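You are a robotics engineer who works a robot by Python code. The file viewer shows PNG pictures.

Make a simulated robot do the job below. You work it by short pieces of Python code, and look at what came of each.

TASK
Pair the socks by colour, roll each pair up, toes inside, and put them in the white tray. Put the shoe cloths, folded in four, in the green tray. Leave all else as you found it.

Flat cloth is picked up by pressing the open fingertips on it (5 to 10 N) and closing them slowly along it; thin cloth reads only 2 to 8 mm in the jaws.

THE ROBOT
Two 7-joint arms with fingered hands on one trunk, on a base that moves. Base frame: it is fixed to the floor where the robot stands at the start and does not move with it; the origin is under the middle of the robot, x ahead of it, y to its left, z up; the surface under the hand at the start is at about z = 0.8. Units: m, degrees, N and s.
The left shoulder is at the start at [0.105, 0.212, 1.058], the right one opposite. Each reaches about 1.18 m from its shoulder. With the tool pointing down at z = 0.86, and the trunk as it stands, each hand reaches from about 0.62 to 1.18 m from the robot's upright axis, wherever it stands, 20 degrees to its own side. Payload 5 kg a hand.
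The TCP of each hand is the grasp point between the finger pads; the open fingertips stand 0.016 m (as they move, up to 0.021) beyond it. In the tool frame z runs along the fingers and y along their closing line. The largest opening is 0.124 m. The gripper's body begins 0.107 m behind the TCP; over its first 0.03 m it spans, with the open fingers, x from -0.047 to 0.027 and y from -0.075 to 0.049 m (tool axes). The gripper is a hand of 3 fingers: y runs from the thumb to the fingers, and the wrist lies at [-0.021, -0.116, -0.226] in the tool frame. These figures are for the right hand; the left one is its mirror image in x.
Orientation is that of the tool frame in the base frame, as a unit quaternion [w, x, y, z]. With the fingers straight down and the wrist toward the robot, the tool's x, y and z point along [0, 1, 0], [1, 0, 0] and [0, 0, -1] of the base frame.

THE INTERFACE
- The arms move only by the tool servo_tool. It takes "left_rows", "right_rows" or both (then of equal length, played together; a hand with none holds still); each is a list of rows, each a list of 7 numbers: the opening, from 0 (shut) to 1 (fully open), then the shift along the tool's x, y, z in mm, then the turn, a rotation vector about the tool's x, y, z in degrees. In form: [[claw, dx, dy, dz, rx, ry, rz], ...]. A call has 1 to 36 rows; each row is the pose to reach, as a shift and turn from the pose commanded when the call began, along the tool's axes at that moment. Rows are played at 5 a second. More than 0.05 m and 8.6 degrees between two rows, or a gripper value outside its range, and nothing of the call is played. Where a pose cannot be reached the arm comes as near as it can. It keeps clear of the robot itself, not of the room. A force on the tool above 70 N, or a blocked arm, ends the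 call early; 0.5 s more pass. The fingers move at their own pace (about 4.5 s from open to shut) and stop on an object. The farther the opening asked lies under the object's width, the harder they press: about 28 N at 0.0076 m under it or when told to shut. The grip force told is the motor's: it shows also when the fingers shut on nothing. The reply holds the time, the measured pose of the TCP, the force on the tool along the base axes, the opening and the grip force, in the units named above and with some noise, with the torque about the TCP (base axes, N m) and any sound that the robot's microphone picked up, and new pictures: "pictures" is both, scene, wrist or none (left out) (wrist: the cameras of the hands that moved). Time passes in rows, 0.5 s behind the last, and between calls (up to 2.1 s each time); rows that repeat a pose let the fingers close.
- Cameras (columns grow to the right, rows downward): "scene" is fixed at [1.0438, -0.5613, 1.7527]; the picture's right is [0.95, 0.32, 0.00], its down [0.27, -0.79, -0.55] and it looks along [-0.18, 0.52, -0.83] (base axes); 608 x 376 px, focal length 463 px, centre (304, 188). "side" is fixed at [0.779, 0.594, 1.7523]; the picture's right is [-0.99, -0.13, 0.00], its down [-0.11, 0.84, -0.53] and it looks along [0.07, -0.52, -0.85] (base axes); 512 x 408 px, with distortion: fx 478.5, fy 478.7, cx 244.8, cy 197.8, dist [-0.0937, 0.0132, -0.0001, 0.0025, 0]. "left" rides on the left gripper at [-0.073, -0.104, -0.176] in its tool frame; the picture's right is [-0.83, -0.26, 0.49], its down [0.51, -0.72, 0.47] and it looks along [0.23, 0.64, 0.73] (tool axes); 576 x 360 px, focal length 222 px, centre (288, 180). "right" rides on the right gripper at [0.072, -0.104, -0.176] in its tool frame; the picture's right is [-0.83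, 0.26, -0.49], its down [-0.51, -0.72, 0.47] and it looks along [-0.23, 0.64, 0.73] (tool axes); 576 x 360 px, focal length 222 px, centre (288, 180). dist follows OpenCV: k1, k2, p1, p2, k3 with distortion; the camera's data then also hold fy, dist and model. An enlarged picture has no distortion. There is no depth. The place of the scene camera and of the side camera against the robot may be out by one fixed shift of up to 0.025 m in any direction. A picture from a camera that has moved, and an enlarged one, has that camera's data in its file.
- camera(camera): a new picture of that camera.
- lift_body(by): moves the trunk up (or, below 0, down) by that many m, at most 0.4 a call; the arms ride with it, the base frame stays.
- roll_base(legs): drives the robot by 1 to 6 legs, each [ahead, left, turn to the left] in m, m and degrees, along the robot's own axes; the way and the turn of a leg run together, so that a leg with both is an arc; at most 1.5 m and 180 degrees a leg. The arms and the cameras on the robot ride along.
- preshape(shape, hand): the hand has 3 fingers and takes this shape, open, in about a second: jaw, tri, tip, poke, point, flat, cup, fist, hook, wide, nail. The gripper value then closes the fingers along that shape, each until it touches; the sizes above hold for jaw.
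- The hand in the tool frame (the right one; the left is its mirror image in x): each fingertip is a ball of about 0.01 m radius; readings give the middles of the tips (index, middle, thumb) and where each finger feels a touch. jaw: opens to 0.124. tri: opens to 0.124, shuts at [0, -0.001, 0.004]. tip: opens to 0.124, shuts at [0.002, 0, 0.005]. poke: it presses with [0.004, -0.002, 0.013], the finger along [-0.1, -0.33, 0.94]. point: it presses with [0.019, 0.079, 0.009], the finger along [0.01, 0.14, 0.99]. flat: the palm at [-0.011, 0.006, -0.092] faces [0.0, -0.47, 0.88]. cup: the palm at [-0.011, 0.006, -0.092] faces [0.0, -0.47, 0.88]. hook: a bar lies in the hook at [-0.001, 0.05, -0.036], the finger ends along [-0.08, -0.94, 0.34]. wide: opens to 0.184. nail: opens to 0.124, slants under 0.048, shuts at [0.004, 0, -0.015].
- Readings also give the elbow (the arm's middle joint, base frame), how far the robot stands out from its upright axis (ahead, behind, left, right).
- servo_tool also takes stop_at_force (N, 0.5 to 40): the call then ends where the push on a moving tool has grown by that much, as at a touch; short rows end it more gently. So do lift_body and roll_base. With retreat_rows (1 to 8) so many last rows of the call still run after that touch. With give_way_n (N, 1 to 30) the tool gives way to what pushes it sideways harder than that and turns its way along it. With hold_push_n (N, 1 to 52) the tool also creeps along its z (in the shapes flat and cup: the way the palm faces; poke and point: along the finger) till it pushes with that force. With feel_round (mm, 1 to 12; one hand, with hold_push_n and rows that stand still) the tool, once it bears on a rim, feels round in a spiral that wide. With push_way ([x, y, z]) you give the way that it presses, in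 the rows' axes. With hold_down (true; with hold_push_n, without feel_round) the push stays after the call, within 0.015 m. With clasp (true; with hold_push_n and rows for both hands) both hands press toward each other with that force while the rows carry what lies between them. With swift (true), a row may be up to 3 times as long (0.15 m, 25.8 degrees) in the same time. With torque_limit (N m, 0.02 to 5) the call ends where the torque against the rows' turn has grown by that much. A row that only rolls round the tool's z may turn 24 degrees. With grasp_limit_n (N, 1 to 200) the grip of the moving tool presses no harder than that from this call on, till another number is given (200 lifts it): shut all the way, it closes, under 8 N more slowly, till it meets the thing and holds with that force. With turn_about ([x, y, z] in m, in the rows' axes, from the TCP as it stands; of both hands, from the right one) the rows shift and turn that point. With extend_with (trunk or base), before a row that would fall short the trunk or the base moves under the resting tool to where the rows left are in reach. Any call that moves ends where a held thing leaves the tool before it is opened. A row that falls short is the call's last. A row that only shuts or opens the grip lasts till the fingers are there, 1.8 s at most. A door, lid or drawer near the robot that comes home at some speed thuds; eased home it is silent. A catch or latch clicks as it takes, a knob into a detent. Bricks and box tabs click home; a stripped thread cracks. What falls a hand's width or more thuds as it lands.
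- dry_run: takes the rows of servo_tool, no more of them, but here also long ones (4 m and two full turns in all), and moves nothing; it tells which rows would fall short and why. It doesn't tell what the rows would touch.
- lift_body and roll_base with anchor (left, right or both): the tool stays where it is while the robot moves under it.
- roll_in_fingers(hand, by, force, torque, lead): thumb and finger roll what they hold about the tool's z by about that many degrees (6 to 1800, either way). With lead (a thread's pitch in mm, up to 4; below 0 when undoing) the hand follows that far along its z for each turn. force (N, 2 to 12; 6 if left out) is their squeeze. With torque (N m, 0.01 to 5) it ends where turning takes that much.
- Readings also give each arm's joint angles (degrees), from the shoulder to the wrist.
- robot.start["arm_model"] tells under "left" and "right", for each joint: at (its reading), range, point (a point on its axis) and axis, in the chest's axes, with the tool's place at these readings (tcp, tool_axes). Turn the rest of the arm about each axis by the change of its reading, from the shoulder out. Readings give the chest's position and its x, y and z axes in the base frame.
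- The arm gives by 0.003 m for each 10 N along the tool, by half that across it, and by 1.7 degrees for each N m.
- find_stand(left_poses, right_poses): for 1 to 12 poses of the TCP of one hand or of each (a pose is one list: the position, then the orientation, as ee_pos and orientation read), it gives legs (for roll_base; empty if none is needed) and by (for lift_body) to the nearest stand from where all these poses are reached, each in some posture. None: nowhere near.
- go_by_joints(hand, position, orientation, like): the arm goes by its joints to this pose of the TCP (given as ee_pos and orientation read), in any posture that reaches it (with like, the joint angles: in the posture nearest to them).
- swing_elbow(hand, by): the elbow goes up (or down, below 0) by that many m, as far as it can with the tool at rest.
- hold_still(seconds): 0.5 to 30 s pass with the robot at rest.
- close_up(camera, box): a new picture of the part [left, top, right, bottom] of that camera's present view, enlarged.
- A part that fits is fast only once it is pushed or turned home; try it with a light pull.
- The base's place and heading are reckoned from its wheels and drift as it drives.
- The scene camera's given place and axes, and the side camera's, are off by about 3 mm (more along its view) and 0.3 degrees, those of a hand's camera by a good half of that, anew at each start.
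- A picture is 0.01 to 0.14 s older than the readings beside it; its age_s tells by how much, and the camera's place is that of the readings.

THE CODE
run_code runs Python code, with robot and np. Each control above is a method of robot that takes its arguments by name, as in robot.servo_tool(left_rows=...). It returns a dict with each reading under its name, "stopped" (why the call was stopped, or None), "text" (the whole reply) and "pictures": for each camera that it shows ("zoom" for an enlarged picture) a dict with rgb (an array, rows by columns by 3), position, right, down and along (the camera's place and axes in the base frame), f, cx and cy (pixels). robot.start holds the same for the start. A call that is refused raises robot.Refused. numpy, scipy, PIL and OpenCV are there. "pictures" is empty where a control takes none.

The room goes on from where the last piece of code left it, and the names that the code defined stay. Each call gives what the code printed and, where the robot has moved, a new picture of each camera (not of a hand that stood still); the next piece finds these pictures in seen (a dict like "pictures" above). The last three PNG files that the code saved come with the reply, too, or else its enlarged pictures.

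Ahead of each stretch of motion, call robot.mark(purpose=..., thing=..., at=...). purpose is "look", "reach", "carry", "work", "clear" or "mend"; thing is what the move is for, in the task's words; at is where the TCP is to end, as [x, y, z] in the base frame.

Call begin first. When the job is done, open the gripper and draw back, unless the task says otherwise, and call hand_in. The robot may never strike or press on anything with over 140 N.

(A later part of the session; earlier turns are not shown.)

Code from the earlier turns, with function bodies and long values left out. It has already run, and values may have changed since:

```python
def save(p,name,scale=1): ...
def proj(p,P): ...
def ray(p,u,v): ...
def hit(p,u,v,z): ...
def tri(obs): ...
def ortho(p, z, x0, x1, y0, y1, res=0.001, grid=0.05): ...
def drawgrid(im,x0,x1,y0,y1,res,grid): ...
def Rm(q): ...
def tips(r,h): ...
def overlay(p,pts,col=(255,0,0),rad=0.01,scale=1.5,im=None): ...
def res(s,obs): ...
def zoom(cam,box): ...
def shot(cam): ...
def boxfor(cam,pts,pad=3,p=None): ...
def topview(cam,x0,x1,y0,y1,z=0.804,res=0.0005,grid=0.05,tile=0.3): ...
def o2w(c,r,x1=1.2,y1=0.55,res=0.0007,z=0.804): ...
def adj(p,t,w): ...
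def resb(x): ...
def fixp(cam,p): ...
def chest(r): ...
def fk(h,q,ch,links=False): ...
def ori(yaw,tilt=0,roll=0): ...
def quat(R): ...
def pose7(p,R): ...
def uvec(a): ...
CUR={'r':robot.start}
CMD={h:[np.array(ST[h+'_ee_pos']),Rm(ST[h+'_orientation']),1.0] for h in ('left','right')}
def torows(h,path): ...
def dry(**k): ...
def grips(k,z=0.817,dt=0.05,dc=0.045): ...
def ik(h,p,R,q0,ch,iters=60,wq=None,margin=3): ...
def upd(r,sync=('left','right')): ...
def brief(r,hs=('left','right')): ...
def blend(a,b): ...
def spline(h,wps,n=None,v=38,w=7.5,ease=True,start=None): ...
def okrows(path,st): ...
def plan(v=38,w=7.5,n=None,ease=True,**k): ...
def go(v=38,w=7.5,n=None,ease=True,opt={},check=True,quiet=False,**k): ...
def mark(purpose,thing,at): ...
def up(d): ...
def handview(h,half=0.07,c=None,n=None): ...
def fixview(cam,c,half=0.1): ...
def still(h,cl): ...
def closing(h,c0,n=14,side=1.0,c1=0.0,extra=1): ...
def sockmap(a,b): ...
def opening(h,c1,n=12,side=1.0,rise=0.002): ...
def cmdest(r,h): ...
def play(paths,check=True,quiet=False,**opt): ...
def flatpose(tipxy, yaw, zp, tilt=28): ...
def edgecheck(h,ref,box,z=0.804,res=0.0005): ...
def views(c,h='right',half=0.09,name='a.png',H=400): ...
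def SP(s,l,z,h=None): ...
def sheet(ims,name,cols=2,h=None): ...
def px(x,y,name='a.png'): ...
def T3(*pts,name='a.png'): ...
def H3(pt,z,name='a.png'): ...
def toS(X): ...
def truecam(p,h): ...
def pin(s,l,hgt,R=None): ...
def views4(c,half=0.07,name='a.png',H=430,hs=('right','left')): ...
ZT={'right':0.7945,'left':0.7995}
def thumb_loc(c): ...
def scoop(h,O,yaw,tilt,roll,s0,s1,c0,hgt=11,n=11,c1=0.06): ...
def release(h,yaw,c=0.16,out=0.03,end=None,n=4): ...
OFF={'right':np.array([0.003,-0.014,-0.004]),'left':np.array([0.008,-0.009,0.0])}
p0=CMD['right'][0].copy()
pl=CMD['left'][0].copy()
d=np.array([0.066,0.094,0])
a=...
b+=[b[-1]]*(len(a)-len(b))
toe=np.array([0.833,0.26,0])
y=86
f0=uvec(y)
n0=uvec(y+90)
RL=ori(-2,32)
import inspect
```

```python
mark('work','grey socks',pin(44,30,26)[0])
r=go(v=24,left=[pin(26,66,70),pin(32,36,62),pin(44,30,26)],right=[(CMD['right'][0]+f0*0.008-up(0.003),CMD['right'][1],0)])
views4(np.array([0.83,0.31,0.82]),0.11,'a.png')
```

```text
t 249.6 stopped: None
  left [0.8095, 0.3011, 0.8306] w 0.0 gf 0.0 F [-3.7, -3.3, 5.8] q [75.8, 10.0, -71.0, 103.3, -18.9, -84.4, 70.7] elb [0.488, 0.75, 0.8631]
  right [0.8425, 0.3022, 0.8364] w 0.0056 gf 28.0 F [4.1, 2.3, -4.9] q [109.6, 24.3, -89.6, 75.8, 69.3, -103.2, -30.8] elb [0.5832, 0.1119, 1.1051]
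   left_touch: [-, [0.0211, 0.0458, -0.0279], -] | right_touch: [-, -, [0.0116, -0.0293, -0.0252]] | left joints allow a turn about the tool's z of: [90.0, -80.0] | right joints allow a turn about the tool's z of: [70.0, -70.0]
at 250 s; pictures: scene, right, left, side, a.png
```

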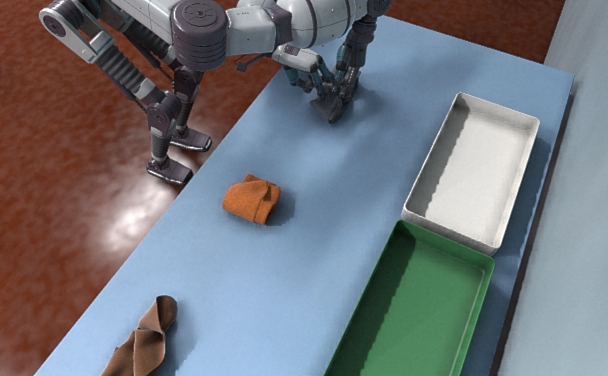

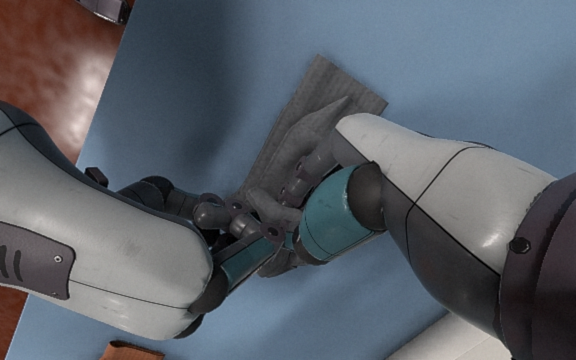

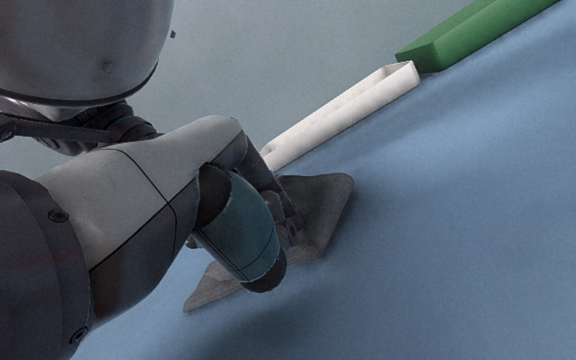

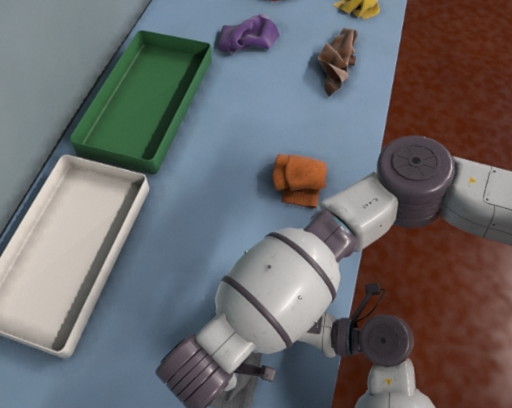

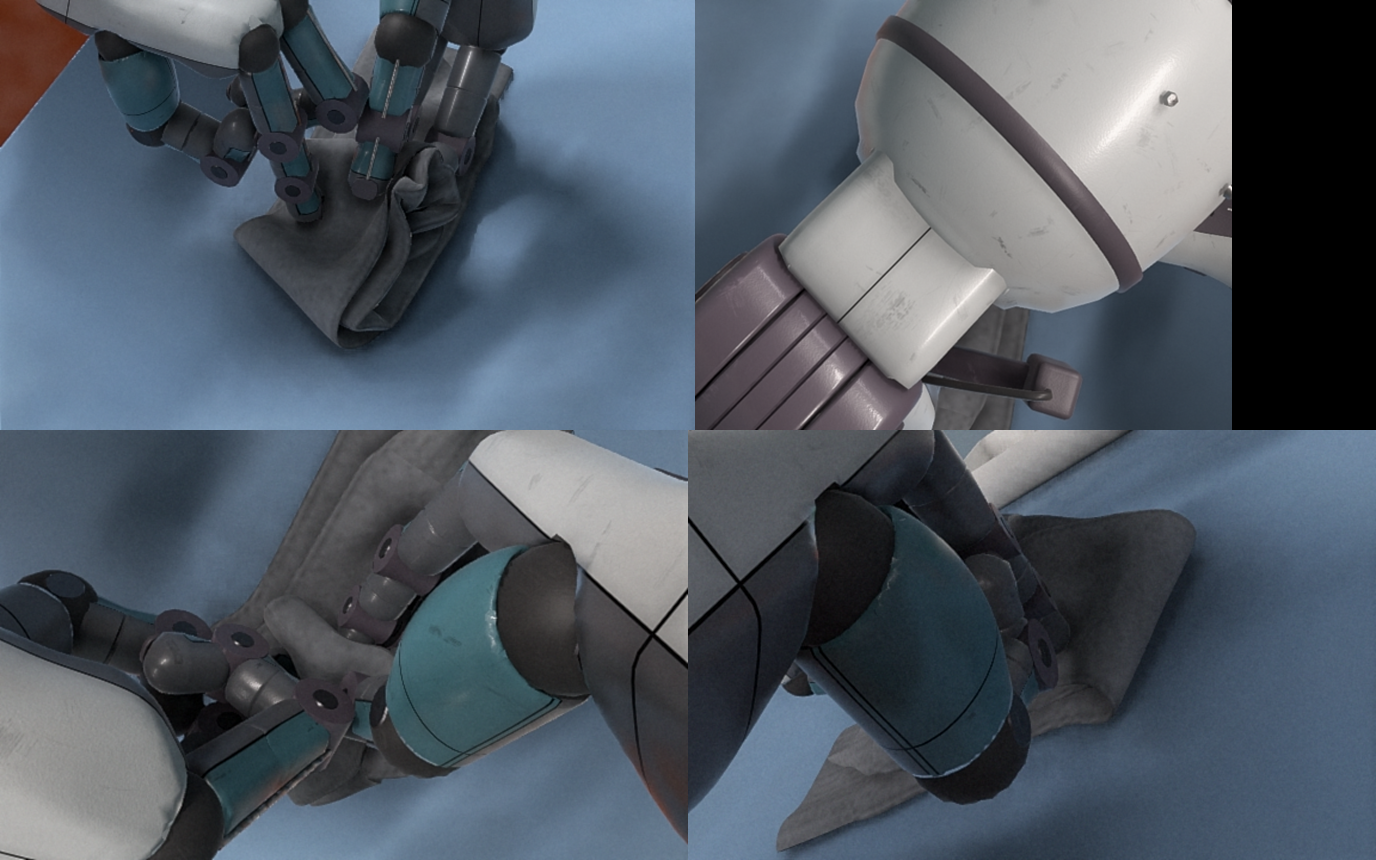

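```python
RL2=ori(-2,38)
p1=CMD['right'][0].copy()
# right: thumb stays, fingers open, then out forward and up
CMD['right'][0]=p1
pr=[(p1-n0*0.002*(i+1),CMD['right'][1],0.0) for i in range(2)]
sv=list(CMD['right']); CMD['right']=[pr[-1][0],pr[-1][1],0.0]
rel=release('right',84,c=0.17,out=0.026,end=[(p1+f0*0.04-n0*0.02+up(0.05),ori(80,-35),0.35),(SP(25,-22,0.895,'right'),ori(74,20,5),0.6)])
CMD['right']=sv
pr=pr+rel
pl=spline('left',[pin(44,38,26,RL2)],n=3,ease=False); pl=pl+[pl[-1]]*(len(pr)-len(pl))
print(len(pr))
mark('clear','grey socks',pr[-1][0])
r=play({'left':pl,'right':pr})
views4(np.array([0.83,0.30,0.82]),0.11,'a.png')
```

```text
20
t 254.2 stopped: None
  left [0.802, 0.3037, 0.8278] w 0.0 gf 0.0 F [0.5, -0.7, 0.1] q [74.7, 11.3, -74.0, 104.2, -26.1, -83.1, 74.4] elb [0.48, 0.76, 0.8569]
  right [0.8571, 0.2686, 0.8914] w 0.071 gf 0.1 F [-0.5, -0.1, 0.3] q [85.4, 48.6, -50.0, 81.6, 114.9, -66.8, -57.8] elb [0.4291, -0.064, 1.016]
   left joints allow a turn about the tool's z of: [290.0, -90.0] | right joints allow a turn about the tool's z of: [210.0, -120.0]
at 254 s; pictures: scene, right, left, side, a.png
```

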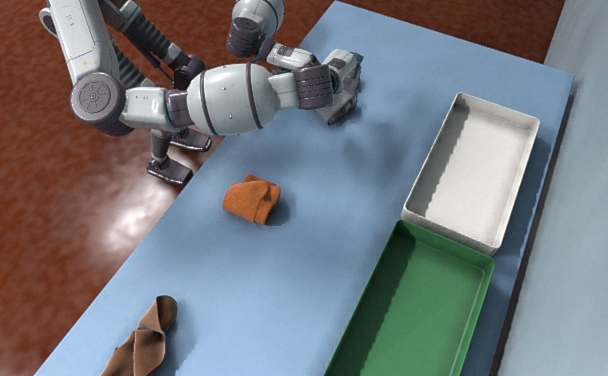

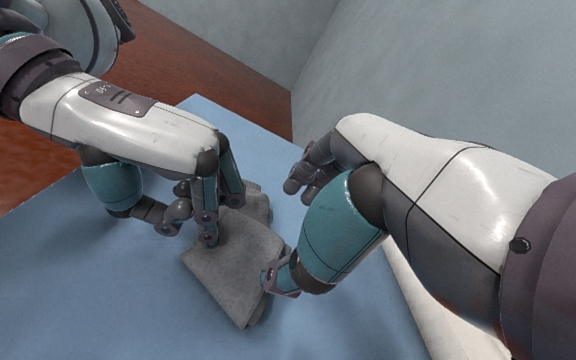

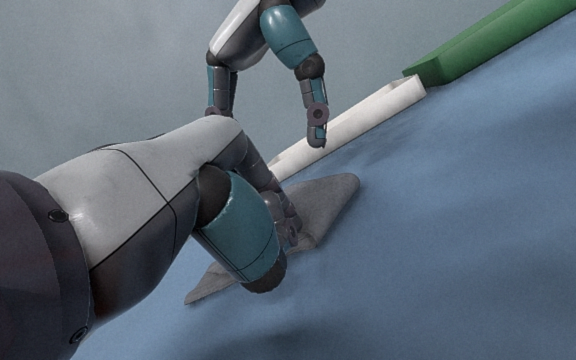

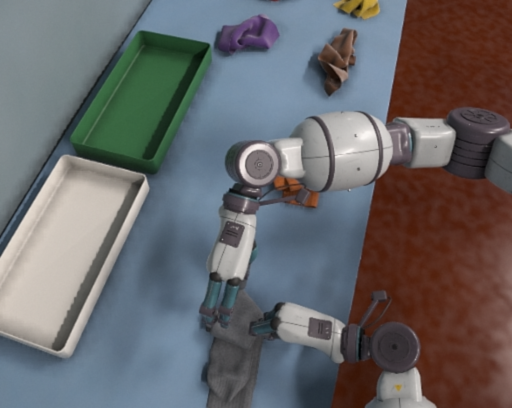

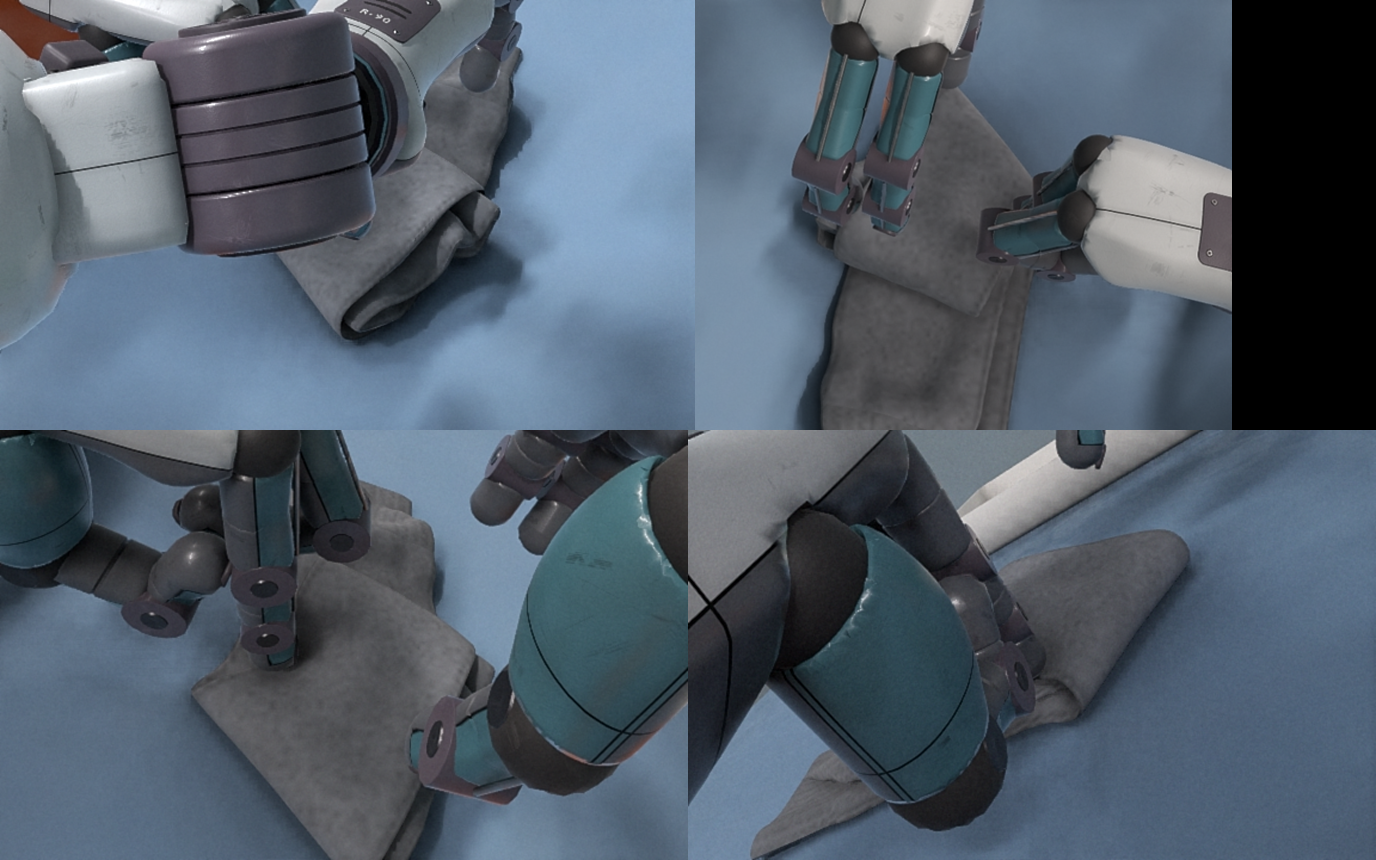

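```python
S0=[(345,337),(470,190)]
views4(np.array([0.83,0.29,0.82]),0.13,'b.png')
print('rear outer',[toS(H3((345,338),z)) for z in (0.805,0.815)], toS(H3((955,88),0.815)))
print('rear inner',toS(H3((193,690),0.81)-OFF['right']),toS(H3((1028,170),0.81)))
for z in (0.83,0.84,0.85): print(z,'front outer',toS(H3((478,186),z)),toS(H3((836,258),z)),toS(H3((474,648),z)-OFF['right']),'| front inner',toS(H3((980,315),z)),toS(H3((310,557),z)-OFF['right']))
im=topview('side',0.72,0.95,0.18,0.5,z=0.815,grid=0.05); save(im,'c.png')
```

```text
rear outer [array([-27.3, -19.2,   5. ]), array([-35.8, -21.9,  15. ])] [-27.6 -13.9  15. ]
rear inner [41.1 59.3 14. ] [ 7.8 33.8 10. ]
0.83 front outer [ 73.9 -52.   30. ] [ 80.  -53.2  30. ] [ 83.4 -54.   34. ] | front inner [92.9 24.7 30. ] [107.8  31.9  34. ]
0.84 front outer [ 64.2 -54.6  40. ] [ 82.6 -52.   40. ] [ 74.  -47.9  44. ] | front inner [95.4 25.1 40. ] [97.3 33.8 44. ]
0.85 front outer [ 54.3 -57.1  50. ] [ 85.2 -50.7  50. ] [ 64.6 -41.8  54. ] | front inner [97.9 25.5 50. ] [86.6 35.5 54. ]
at 254 s; pictures: b.png, c.png
```

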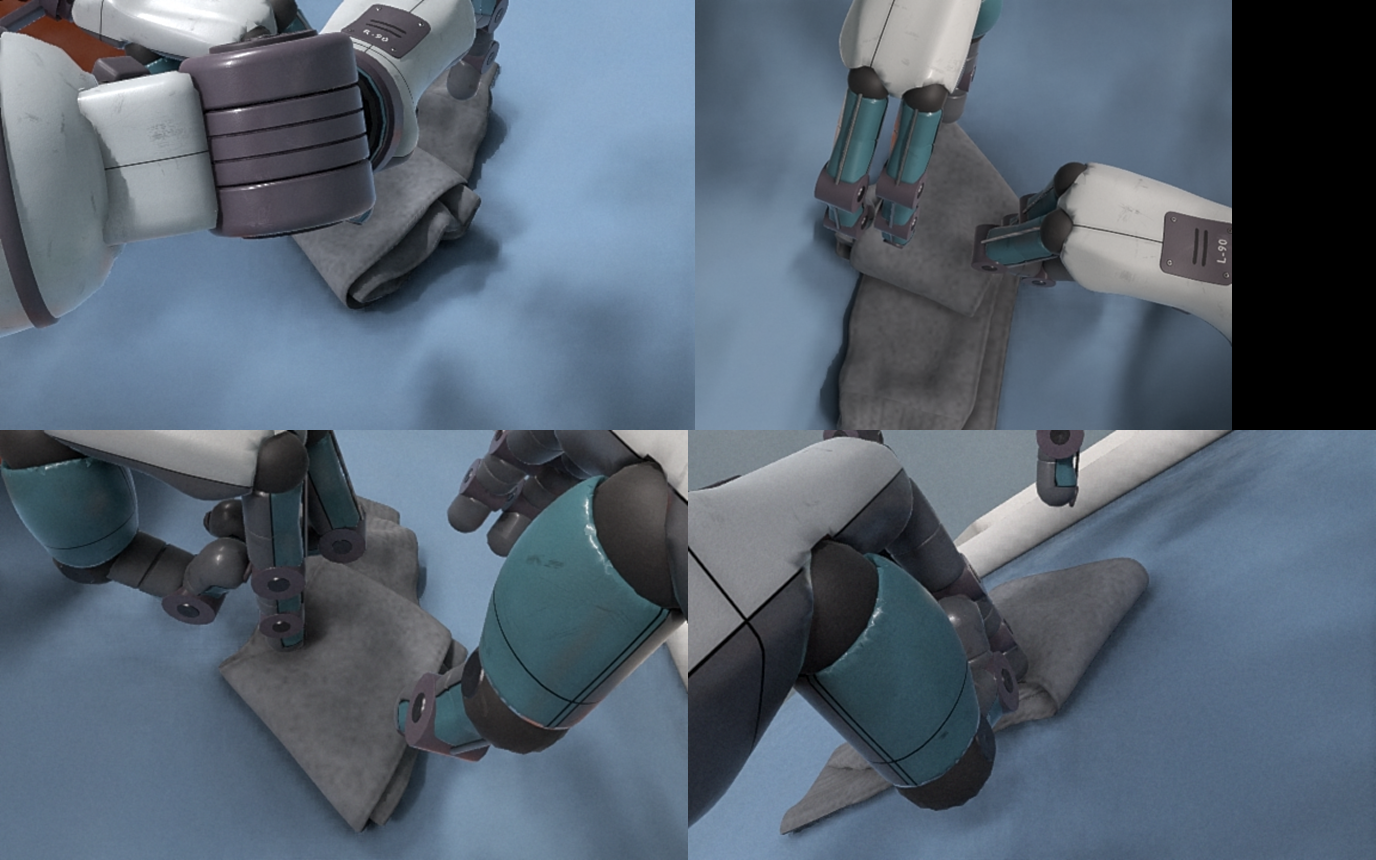

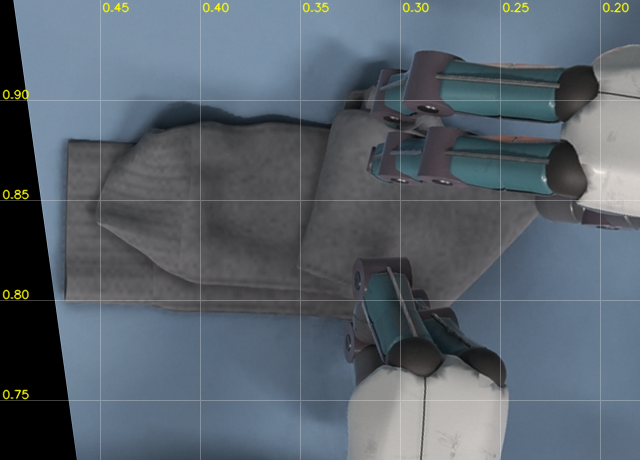

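```python
O=SP(-15,-7,0)
st,rows=scoop('right',O,72,24,7,-24,13,0.42,hgt=10.5)
pre=(st[0]-uvec(72)*0.006+up(0.03),st[1],0.44)
p=spline('right',[pre,st],v=22)
print(len(p),len(rows),st[0],rows[-1][0])
mark('reach','grey socks',rows[-1][0])
r=play({'right':p+rows})
views4(np.array([0.84,0.27,0.82]),0.11,'a.png')
```

```text
6 13 [0.84180009 0.23678364 0.8234891 ] [0.84693276 0.25258037 0.81441074]
t 258.7 stopped: None
  right [0.8469, 0.2527, 0.8148] w 0.0109 gf 12.2 F [0.2, -0.5, 3.0] q [77.6, 48.1, -47.5, 77.9, 119.0, -64.3, -66.1] elb [0.4048, -0.0621, 0.9769]
   left_mean force: [0.49, -0.65, -0.1] | right_mean force: [0.21, -0.68, 2.46] | right joints allow a turn about the tool's z of: [210.0, -120.0]
at 259 s; pictures: scene, right, side, a.png
```

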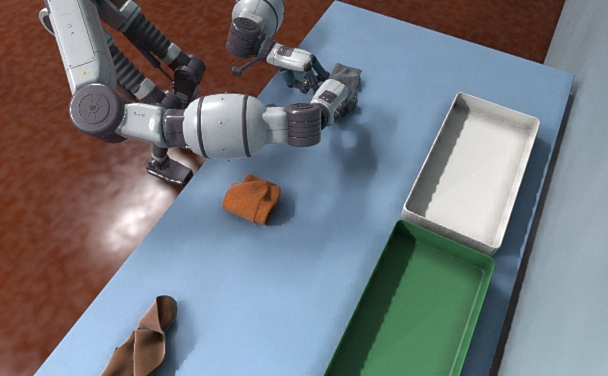

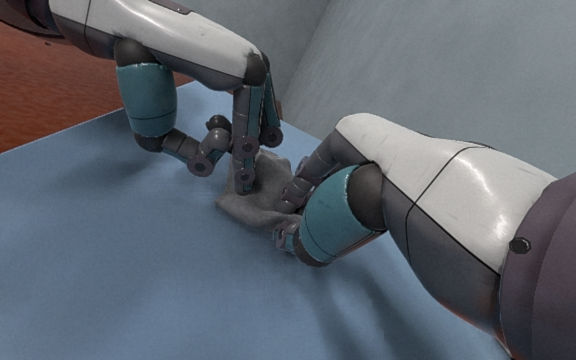

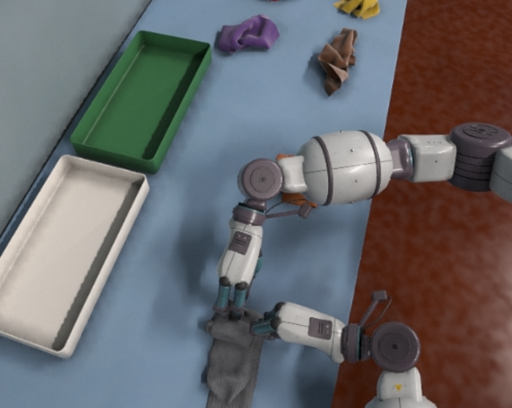

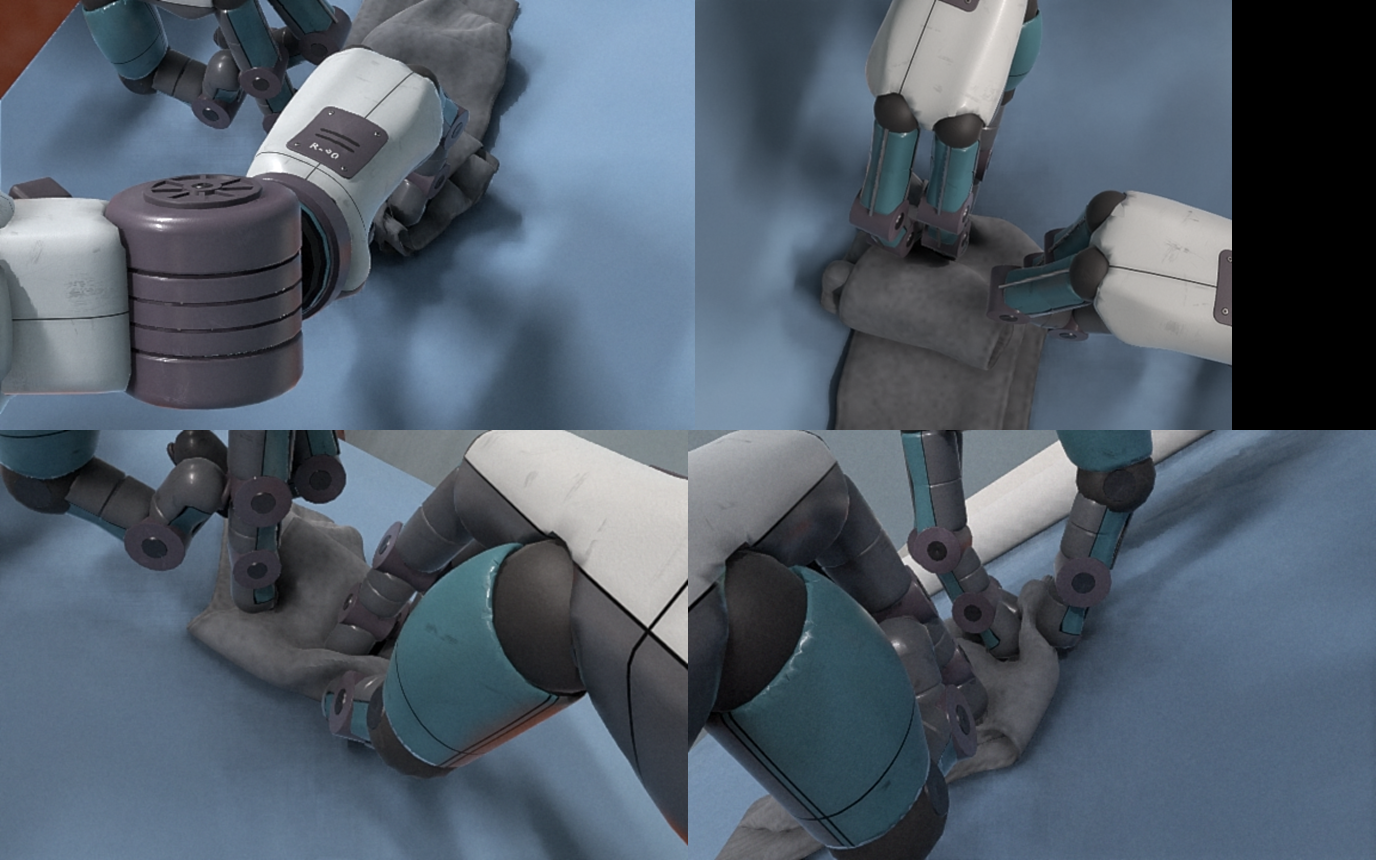

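```python
p0=CMD['right'][0].copy(); ff=uvec(89)
wp=[(p0+ff*0.016+up(0.030),ori(75,10,5),0),(p0+ff*0.058+up(0.060),ori(79,-20,2),0),(p0+ff*0.105+up(0.062),ori(83,-45),0),(p0+ff*0.148+up(0.046),ori(85,-58),0)]
pr=still('right',[0,0])+spline('right',wp,v=20,w=7)
pl=spline('left',[pin(42,46,50,RL2),(np.array([0.70,0.31,0.885]),ori(-15,31),1.0)],v=26)
print(len(pr),len(pl)); pl=pl+[pl[-1]]*(len(pr)-len(pl))
mark('work','grey socks',pr[-1][0])
r=play({'left':pl,'right':pr})
views4(np.array([0.84,0.38,0.82]),0.12,'a.png')
```

```text
17 7
t 262.6 stopped: None
  left [0.6998, 0.3098, 0.8853] w 0.0 gf 0.0 F [0.1, -0.4, 0.0] q [75.8, 16.4, -72.2, 122.8, -11.5, -87.0, 63.8] elb [0.481, 0.802, 0.867]
  right [0.8485, 0.4004, 0.8607] w 0.0025 gf 12.0 F [0.0, -0.2, 0.0] q [111.2, 15.5, -88.6, 71.4, 71.2, -104.5, -29.9] elb [0.605, 0.1838, 1.1139]
   left joints allow a turn about the tool's z of: [100.0, -50.0] | right joints allow a turn about the tool's z of: [140.0, -60.0]
at 263 s; pictures: scene, right, left, side, a.png
```

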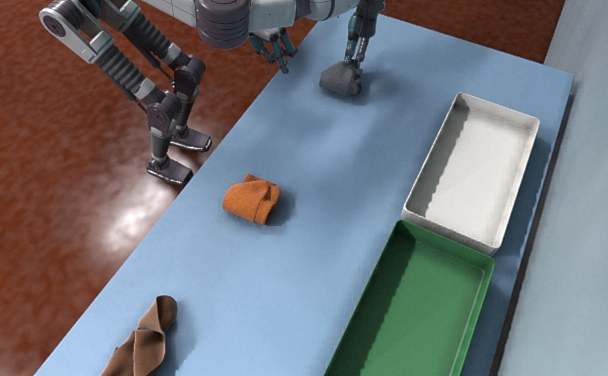

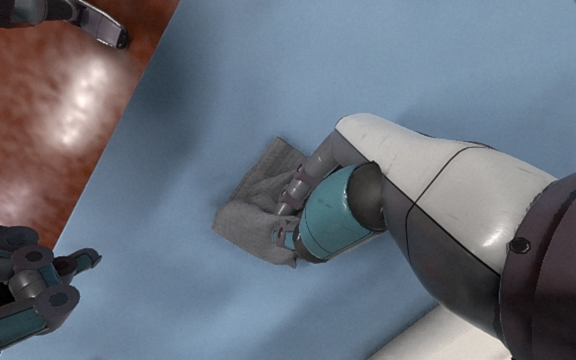

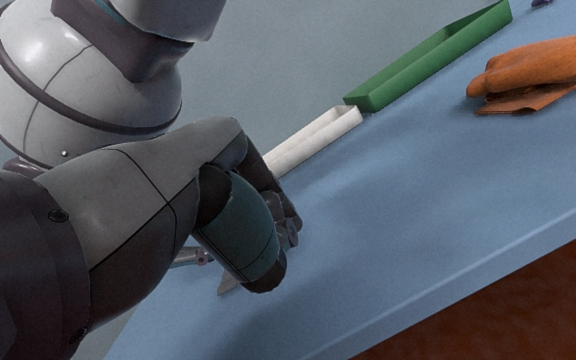

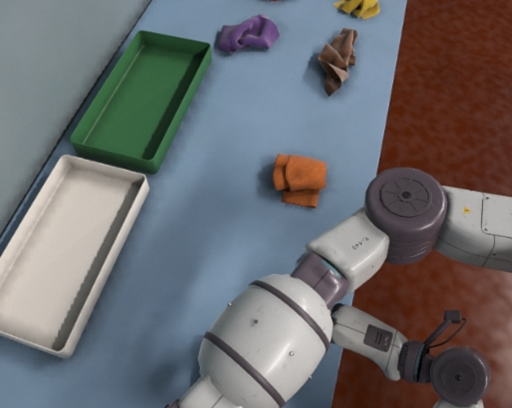

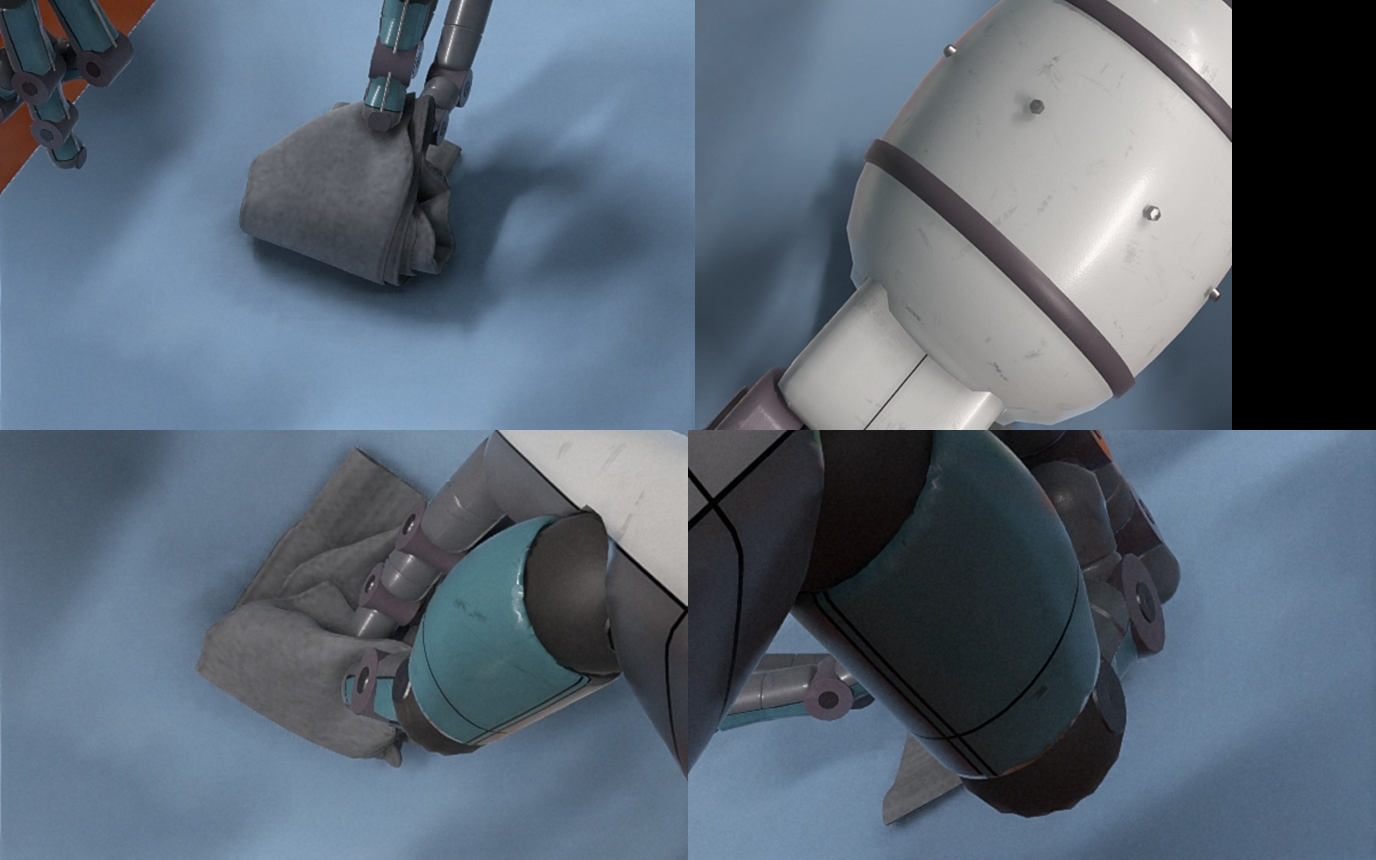

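```python
o=OFF['right']
print('cuff',H3((357,447),0.797)-o,H3((427,497),0.797)-o,H3((462,148),0.802))
for z in (0.815,0.825,0.835): print(z,'rear in',H3((240,225),z),H3((196,668),z-0.004)-o,'rear out',H3((385,283),z))
print('TCP true',CMD['right'][0]-o)
sheet([fixview('scene',[0.84,0.39,0.82],0.07),handview('right',0.09,[0.84,0.39,0.82])],'b.png',h=450)
```

```text
cuff [0.8039 0.4917 0.801 ] [0.8447 0.4865 0.801 ] [0.8827 0.4729 0.802 ]
0.815 rear in [0.7834 0.3585 0.815 ] [0.7833 0.3567 0.815 ] rear out [0.8725 0.3408 0.815 ]
0.825 rear in [0.7864 0.3484 0.825 ] [0.7833 0.3642 0.825 ] rear out [0.8745 0.3309 0.825 ]
0.835 rear in [0.7894 0.3383 0.835 ] [0.7833 0.3716 0.835 ] rear out [0.8765 0.321  0.835 ]
TCP true [0.8485 0.4154 0.8647]
at 263 s; pictures: b.png
```

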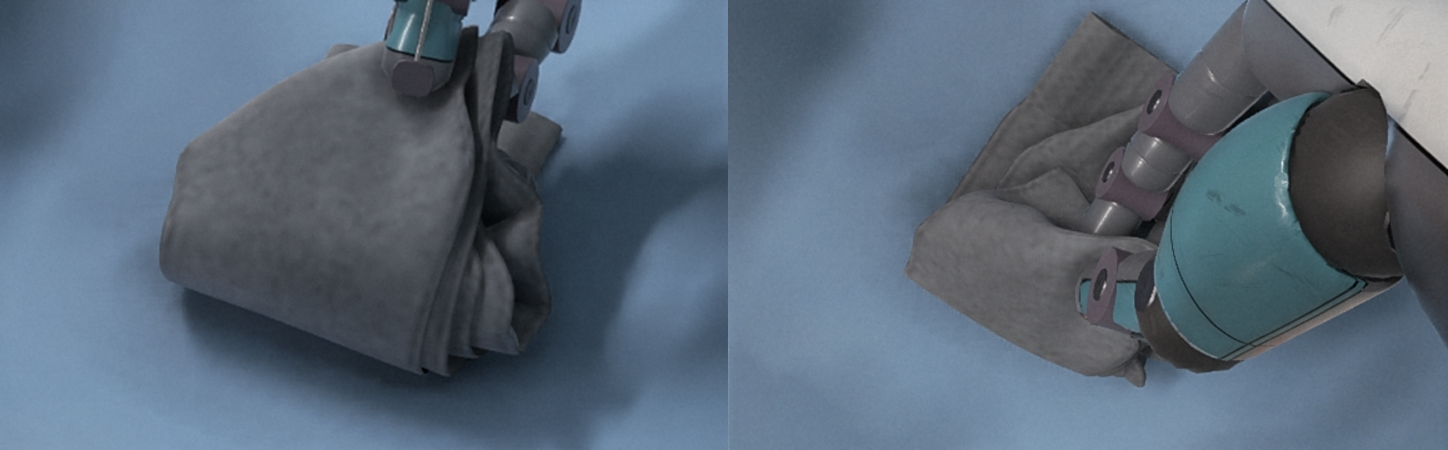

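```python
p0=CMD['right'][0].copy(); ff=uvec(88)
wp=[(p0+ff*0.024-up(0.006),ori(84,-59),0),(p0+ff*0.038-up(0.026),ori(84,-60),0)]
mark('work','grey socks',wp[-1][0])
r=go(v=16,right=wp)
sheet([fixview('scene',[0.84,0.42,0.82],0.08),handview('right',0.09,[0.84,0.42,0.82])],'a.png',h=450)
```

```text
t 264.1 stopped: None
  right [0.8503, 0.4397, 0.8346] w 0.0022 gf 12.4 F [0.1, 0.2, 0.0] q [109.5, 10.0, -89.4, 65.6, 69.5, -104.1, -28.9] elb [0.6091, 0.2289, 1.098]
   right joints allow a turn about the tool's z of: [130.0, -50.0]
at 264 s; pictures: scene, right, side, a.png
```

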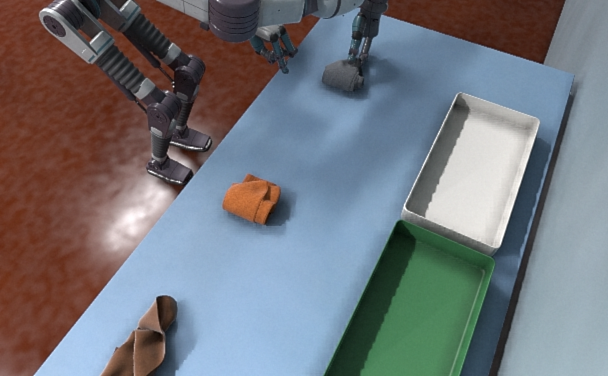

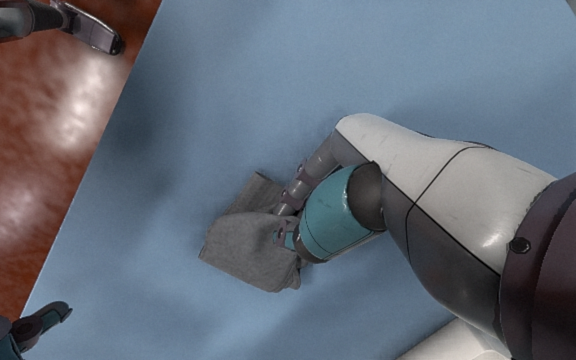

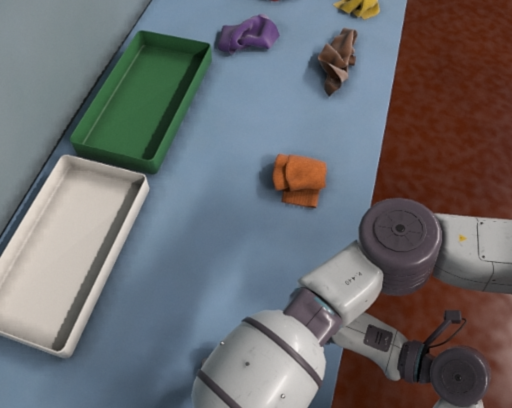

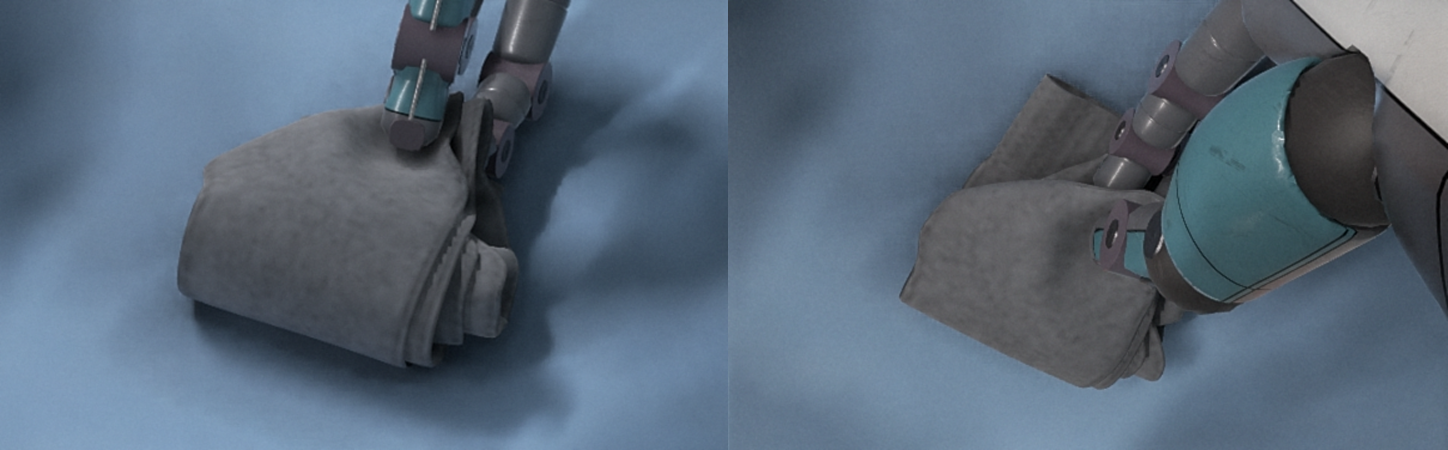

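```python
a=topview('side',0.66,0.86,-0.18,0.06,z=0.82,grid=0.05); b=topview('scene',0.66,0.86,-0.18,0.06,z=0.82,grid=0.05)
sheet([fixview('scene',[0.75,-0.06,0.82],0.08),fixview('side',[0.75,-0.06,0.82],0.08),b,a],'a.png',h=420)
a=topview('side',0.98,1.42,-0.55,0.5,z=0.86,res=0.001,grid=0.05); b=topview('scene',0.98,1.42,-0.55,0.5,z=0.86,res=0.001,grid=0.05)
save(np.vstack([a,b]),'b.png')
print(CUR['r']['text'])
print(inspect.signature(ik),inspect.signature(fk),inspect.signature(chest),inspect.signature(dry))
```

```text
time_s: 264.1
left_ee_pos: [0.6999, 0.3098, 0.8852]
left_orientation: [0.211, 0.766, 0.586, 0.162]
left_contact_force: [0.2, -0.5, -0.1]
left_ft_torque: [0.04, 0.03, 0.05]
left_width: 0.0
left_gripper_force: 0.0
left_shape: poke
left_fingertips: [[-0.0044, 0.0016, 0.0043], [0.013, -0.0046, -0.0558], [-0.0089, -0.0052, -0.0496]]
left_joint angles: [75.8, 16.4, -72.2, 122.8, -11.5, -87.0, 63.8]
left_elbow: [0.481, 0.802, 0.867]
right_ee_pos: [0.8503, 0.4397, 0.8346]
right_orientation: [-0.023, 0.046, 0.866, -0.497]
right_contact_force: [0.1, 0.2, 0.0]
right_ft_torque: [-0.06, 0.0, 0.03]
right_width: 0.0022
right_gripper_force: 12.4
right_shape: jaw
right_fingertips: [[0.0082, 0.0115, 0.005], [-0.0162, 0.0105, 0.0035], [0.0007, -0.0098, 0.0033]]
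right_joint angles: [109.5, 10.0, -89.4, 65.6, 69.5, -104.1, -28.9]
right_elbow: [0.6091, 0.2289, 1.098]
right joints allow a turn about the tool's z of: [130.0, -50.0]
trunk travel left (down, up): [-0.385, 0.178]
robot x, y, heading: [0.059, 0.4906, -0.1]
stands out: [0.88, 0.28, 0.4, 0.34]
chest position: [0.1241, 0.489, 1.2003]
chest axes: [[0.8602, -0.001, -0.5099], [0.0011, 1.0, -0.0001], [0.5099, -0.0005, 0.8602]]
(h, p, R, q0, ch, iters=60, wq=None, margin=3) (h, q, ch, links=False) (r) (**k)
at 264 s; pictures: a.png, b.png
```

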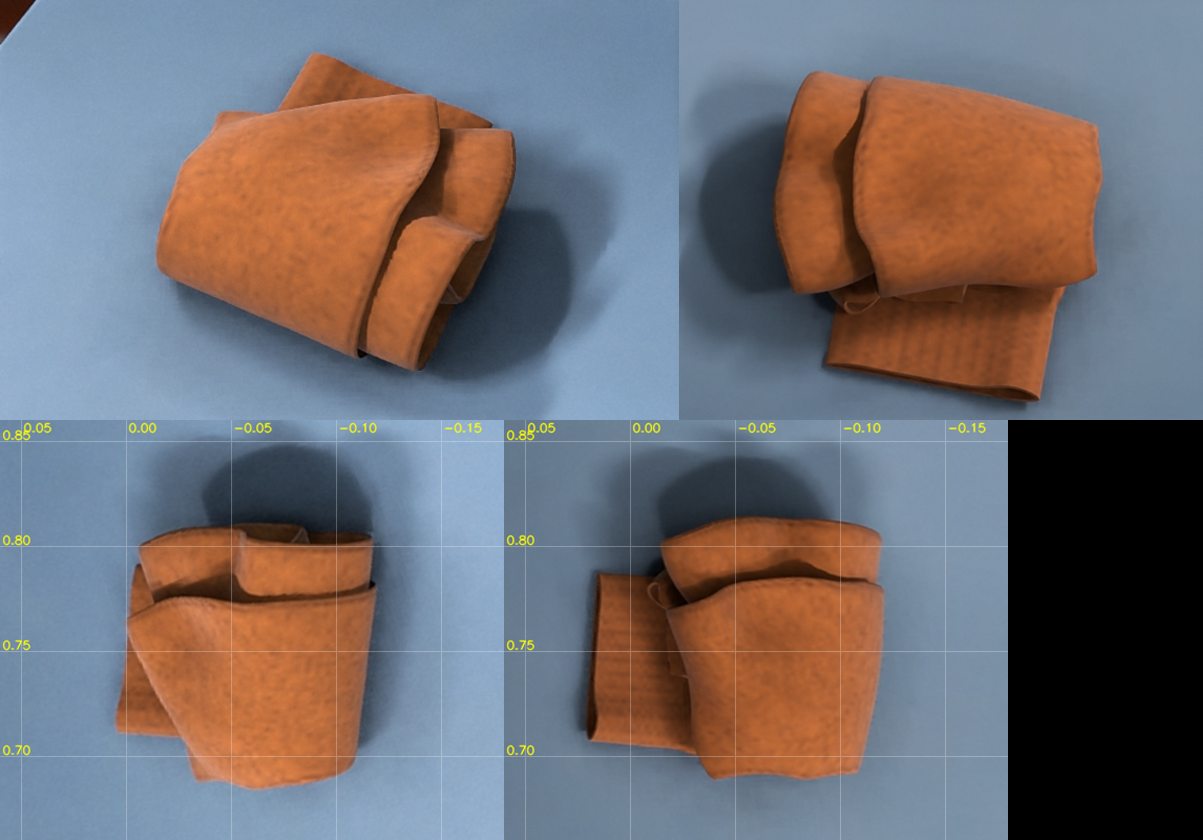

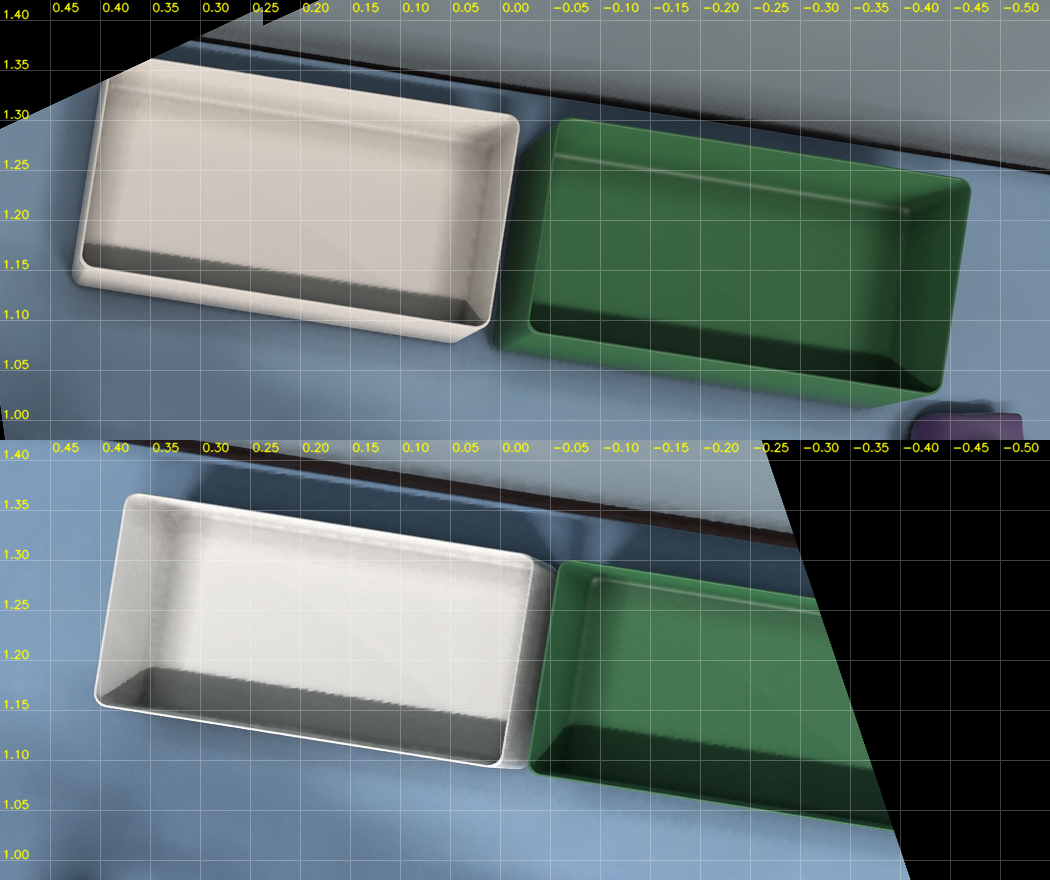

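```python
WT=np.array([1.2315,0.195]); GT=np.array([1.164,-0.25])
p1=CMD['right'][0].copy(); ff=uvec(86)
pr=release('right',86,c=0.17,out=0.028,end=[(p1+ff*0.04+up(0.055),ori(82,-35),0.4),(np.array([0.843,0.40,0.912]),ori(78,22,3),0.85)])
print(len(pr))
mark('clear','grey socks',pr[-1][0])
r=play({'right':pr})
views4(np.array([0.84,0.42,0.82]),0.11,'a.png')
```

```text
19
t 268.6 stopped: None
  right [0.8428, 0.3988, 0.9115] w 0.0995 gf 0.0 F [-0.2, -0.3, 0.4] q [83.7, 40.2, -47.0, 88.8, 105.5, -63.8, -48.9] elb [0.4609, -0.0121, 0.9811]
   right joints allow a turn about the tool's z of: [200.0, -140.0]
at 269 s; pictures: scene, right, side, a.png
```

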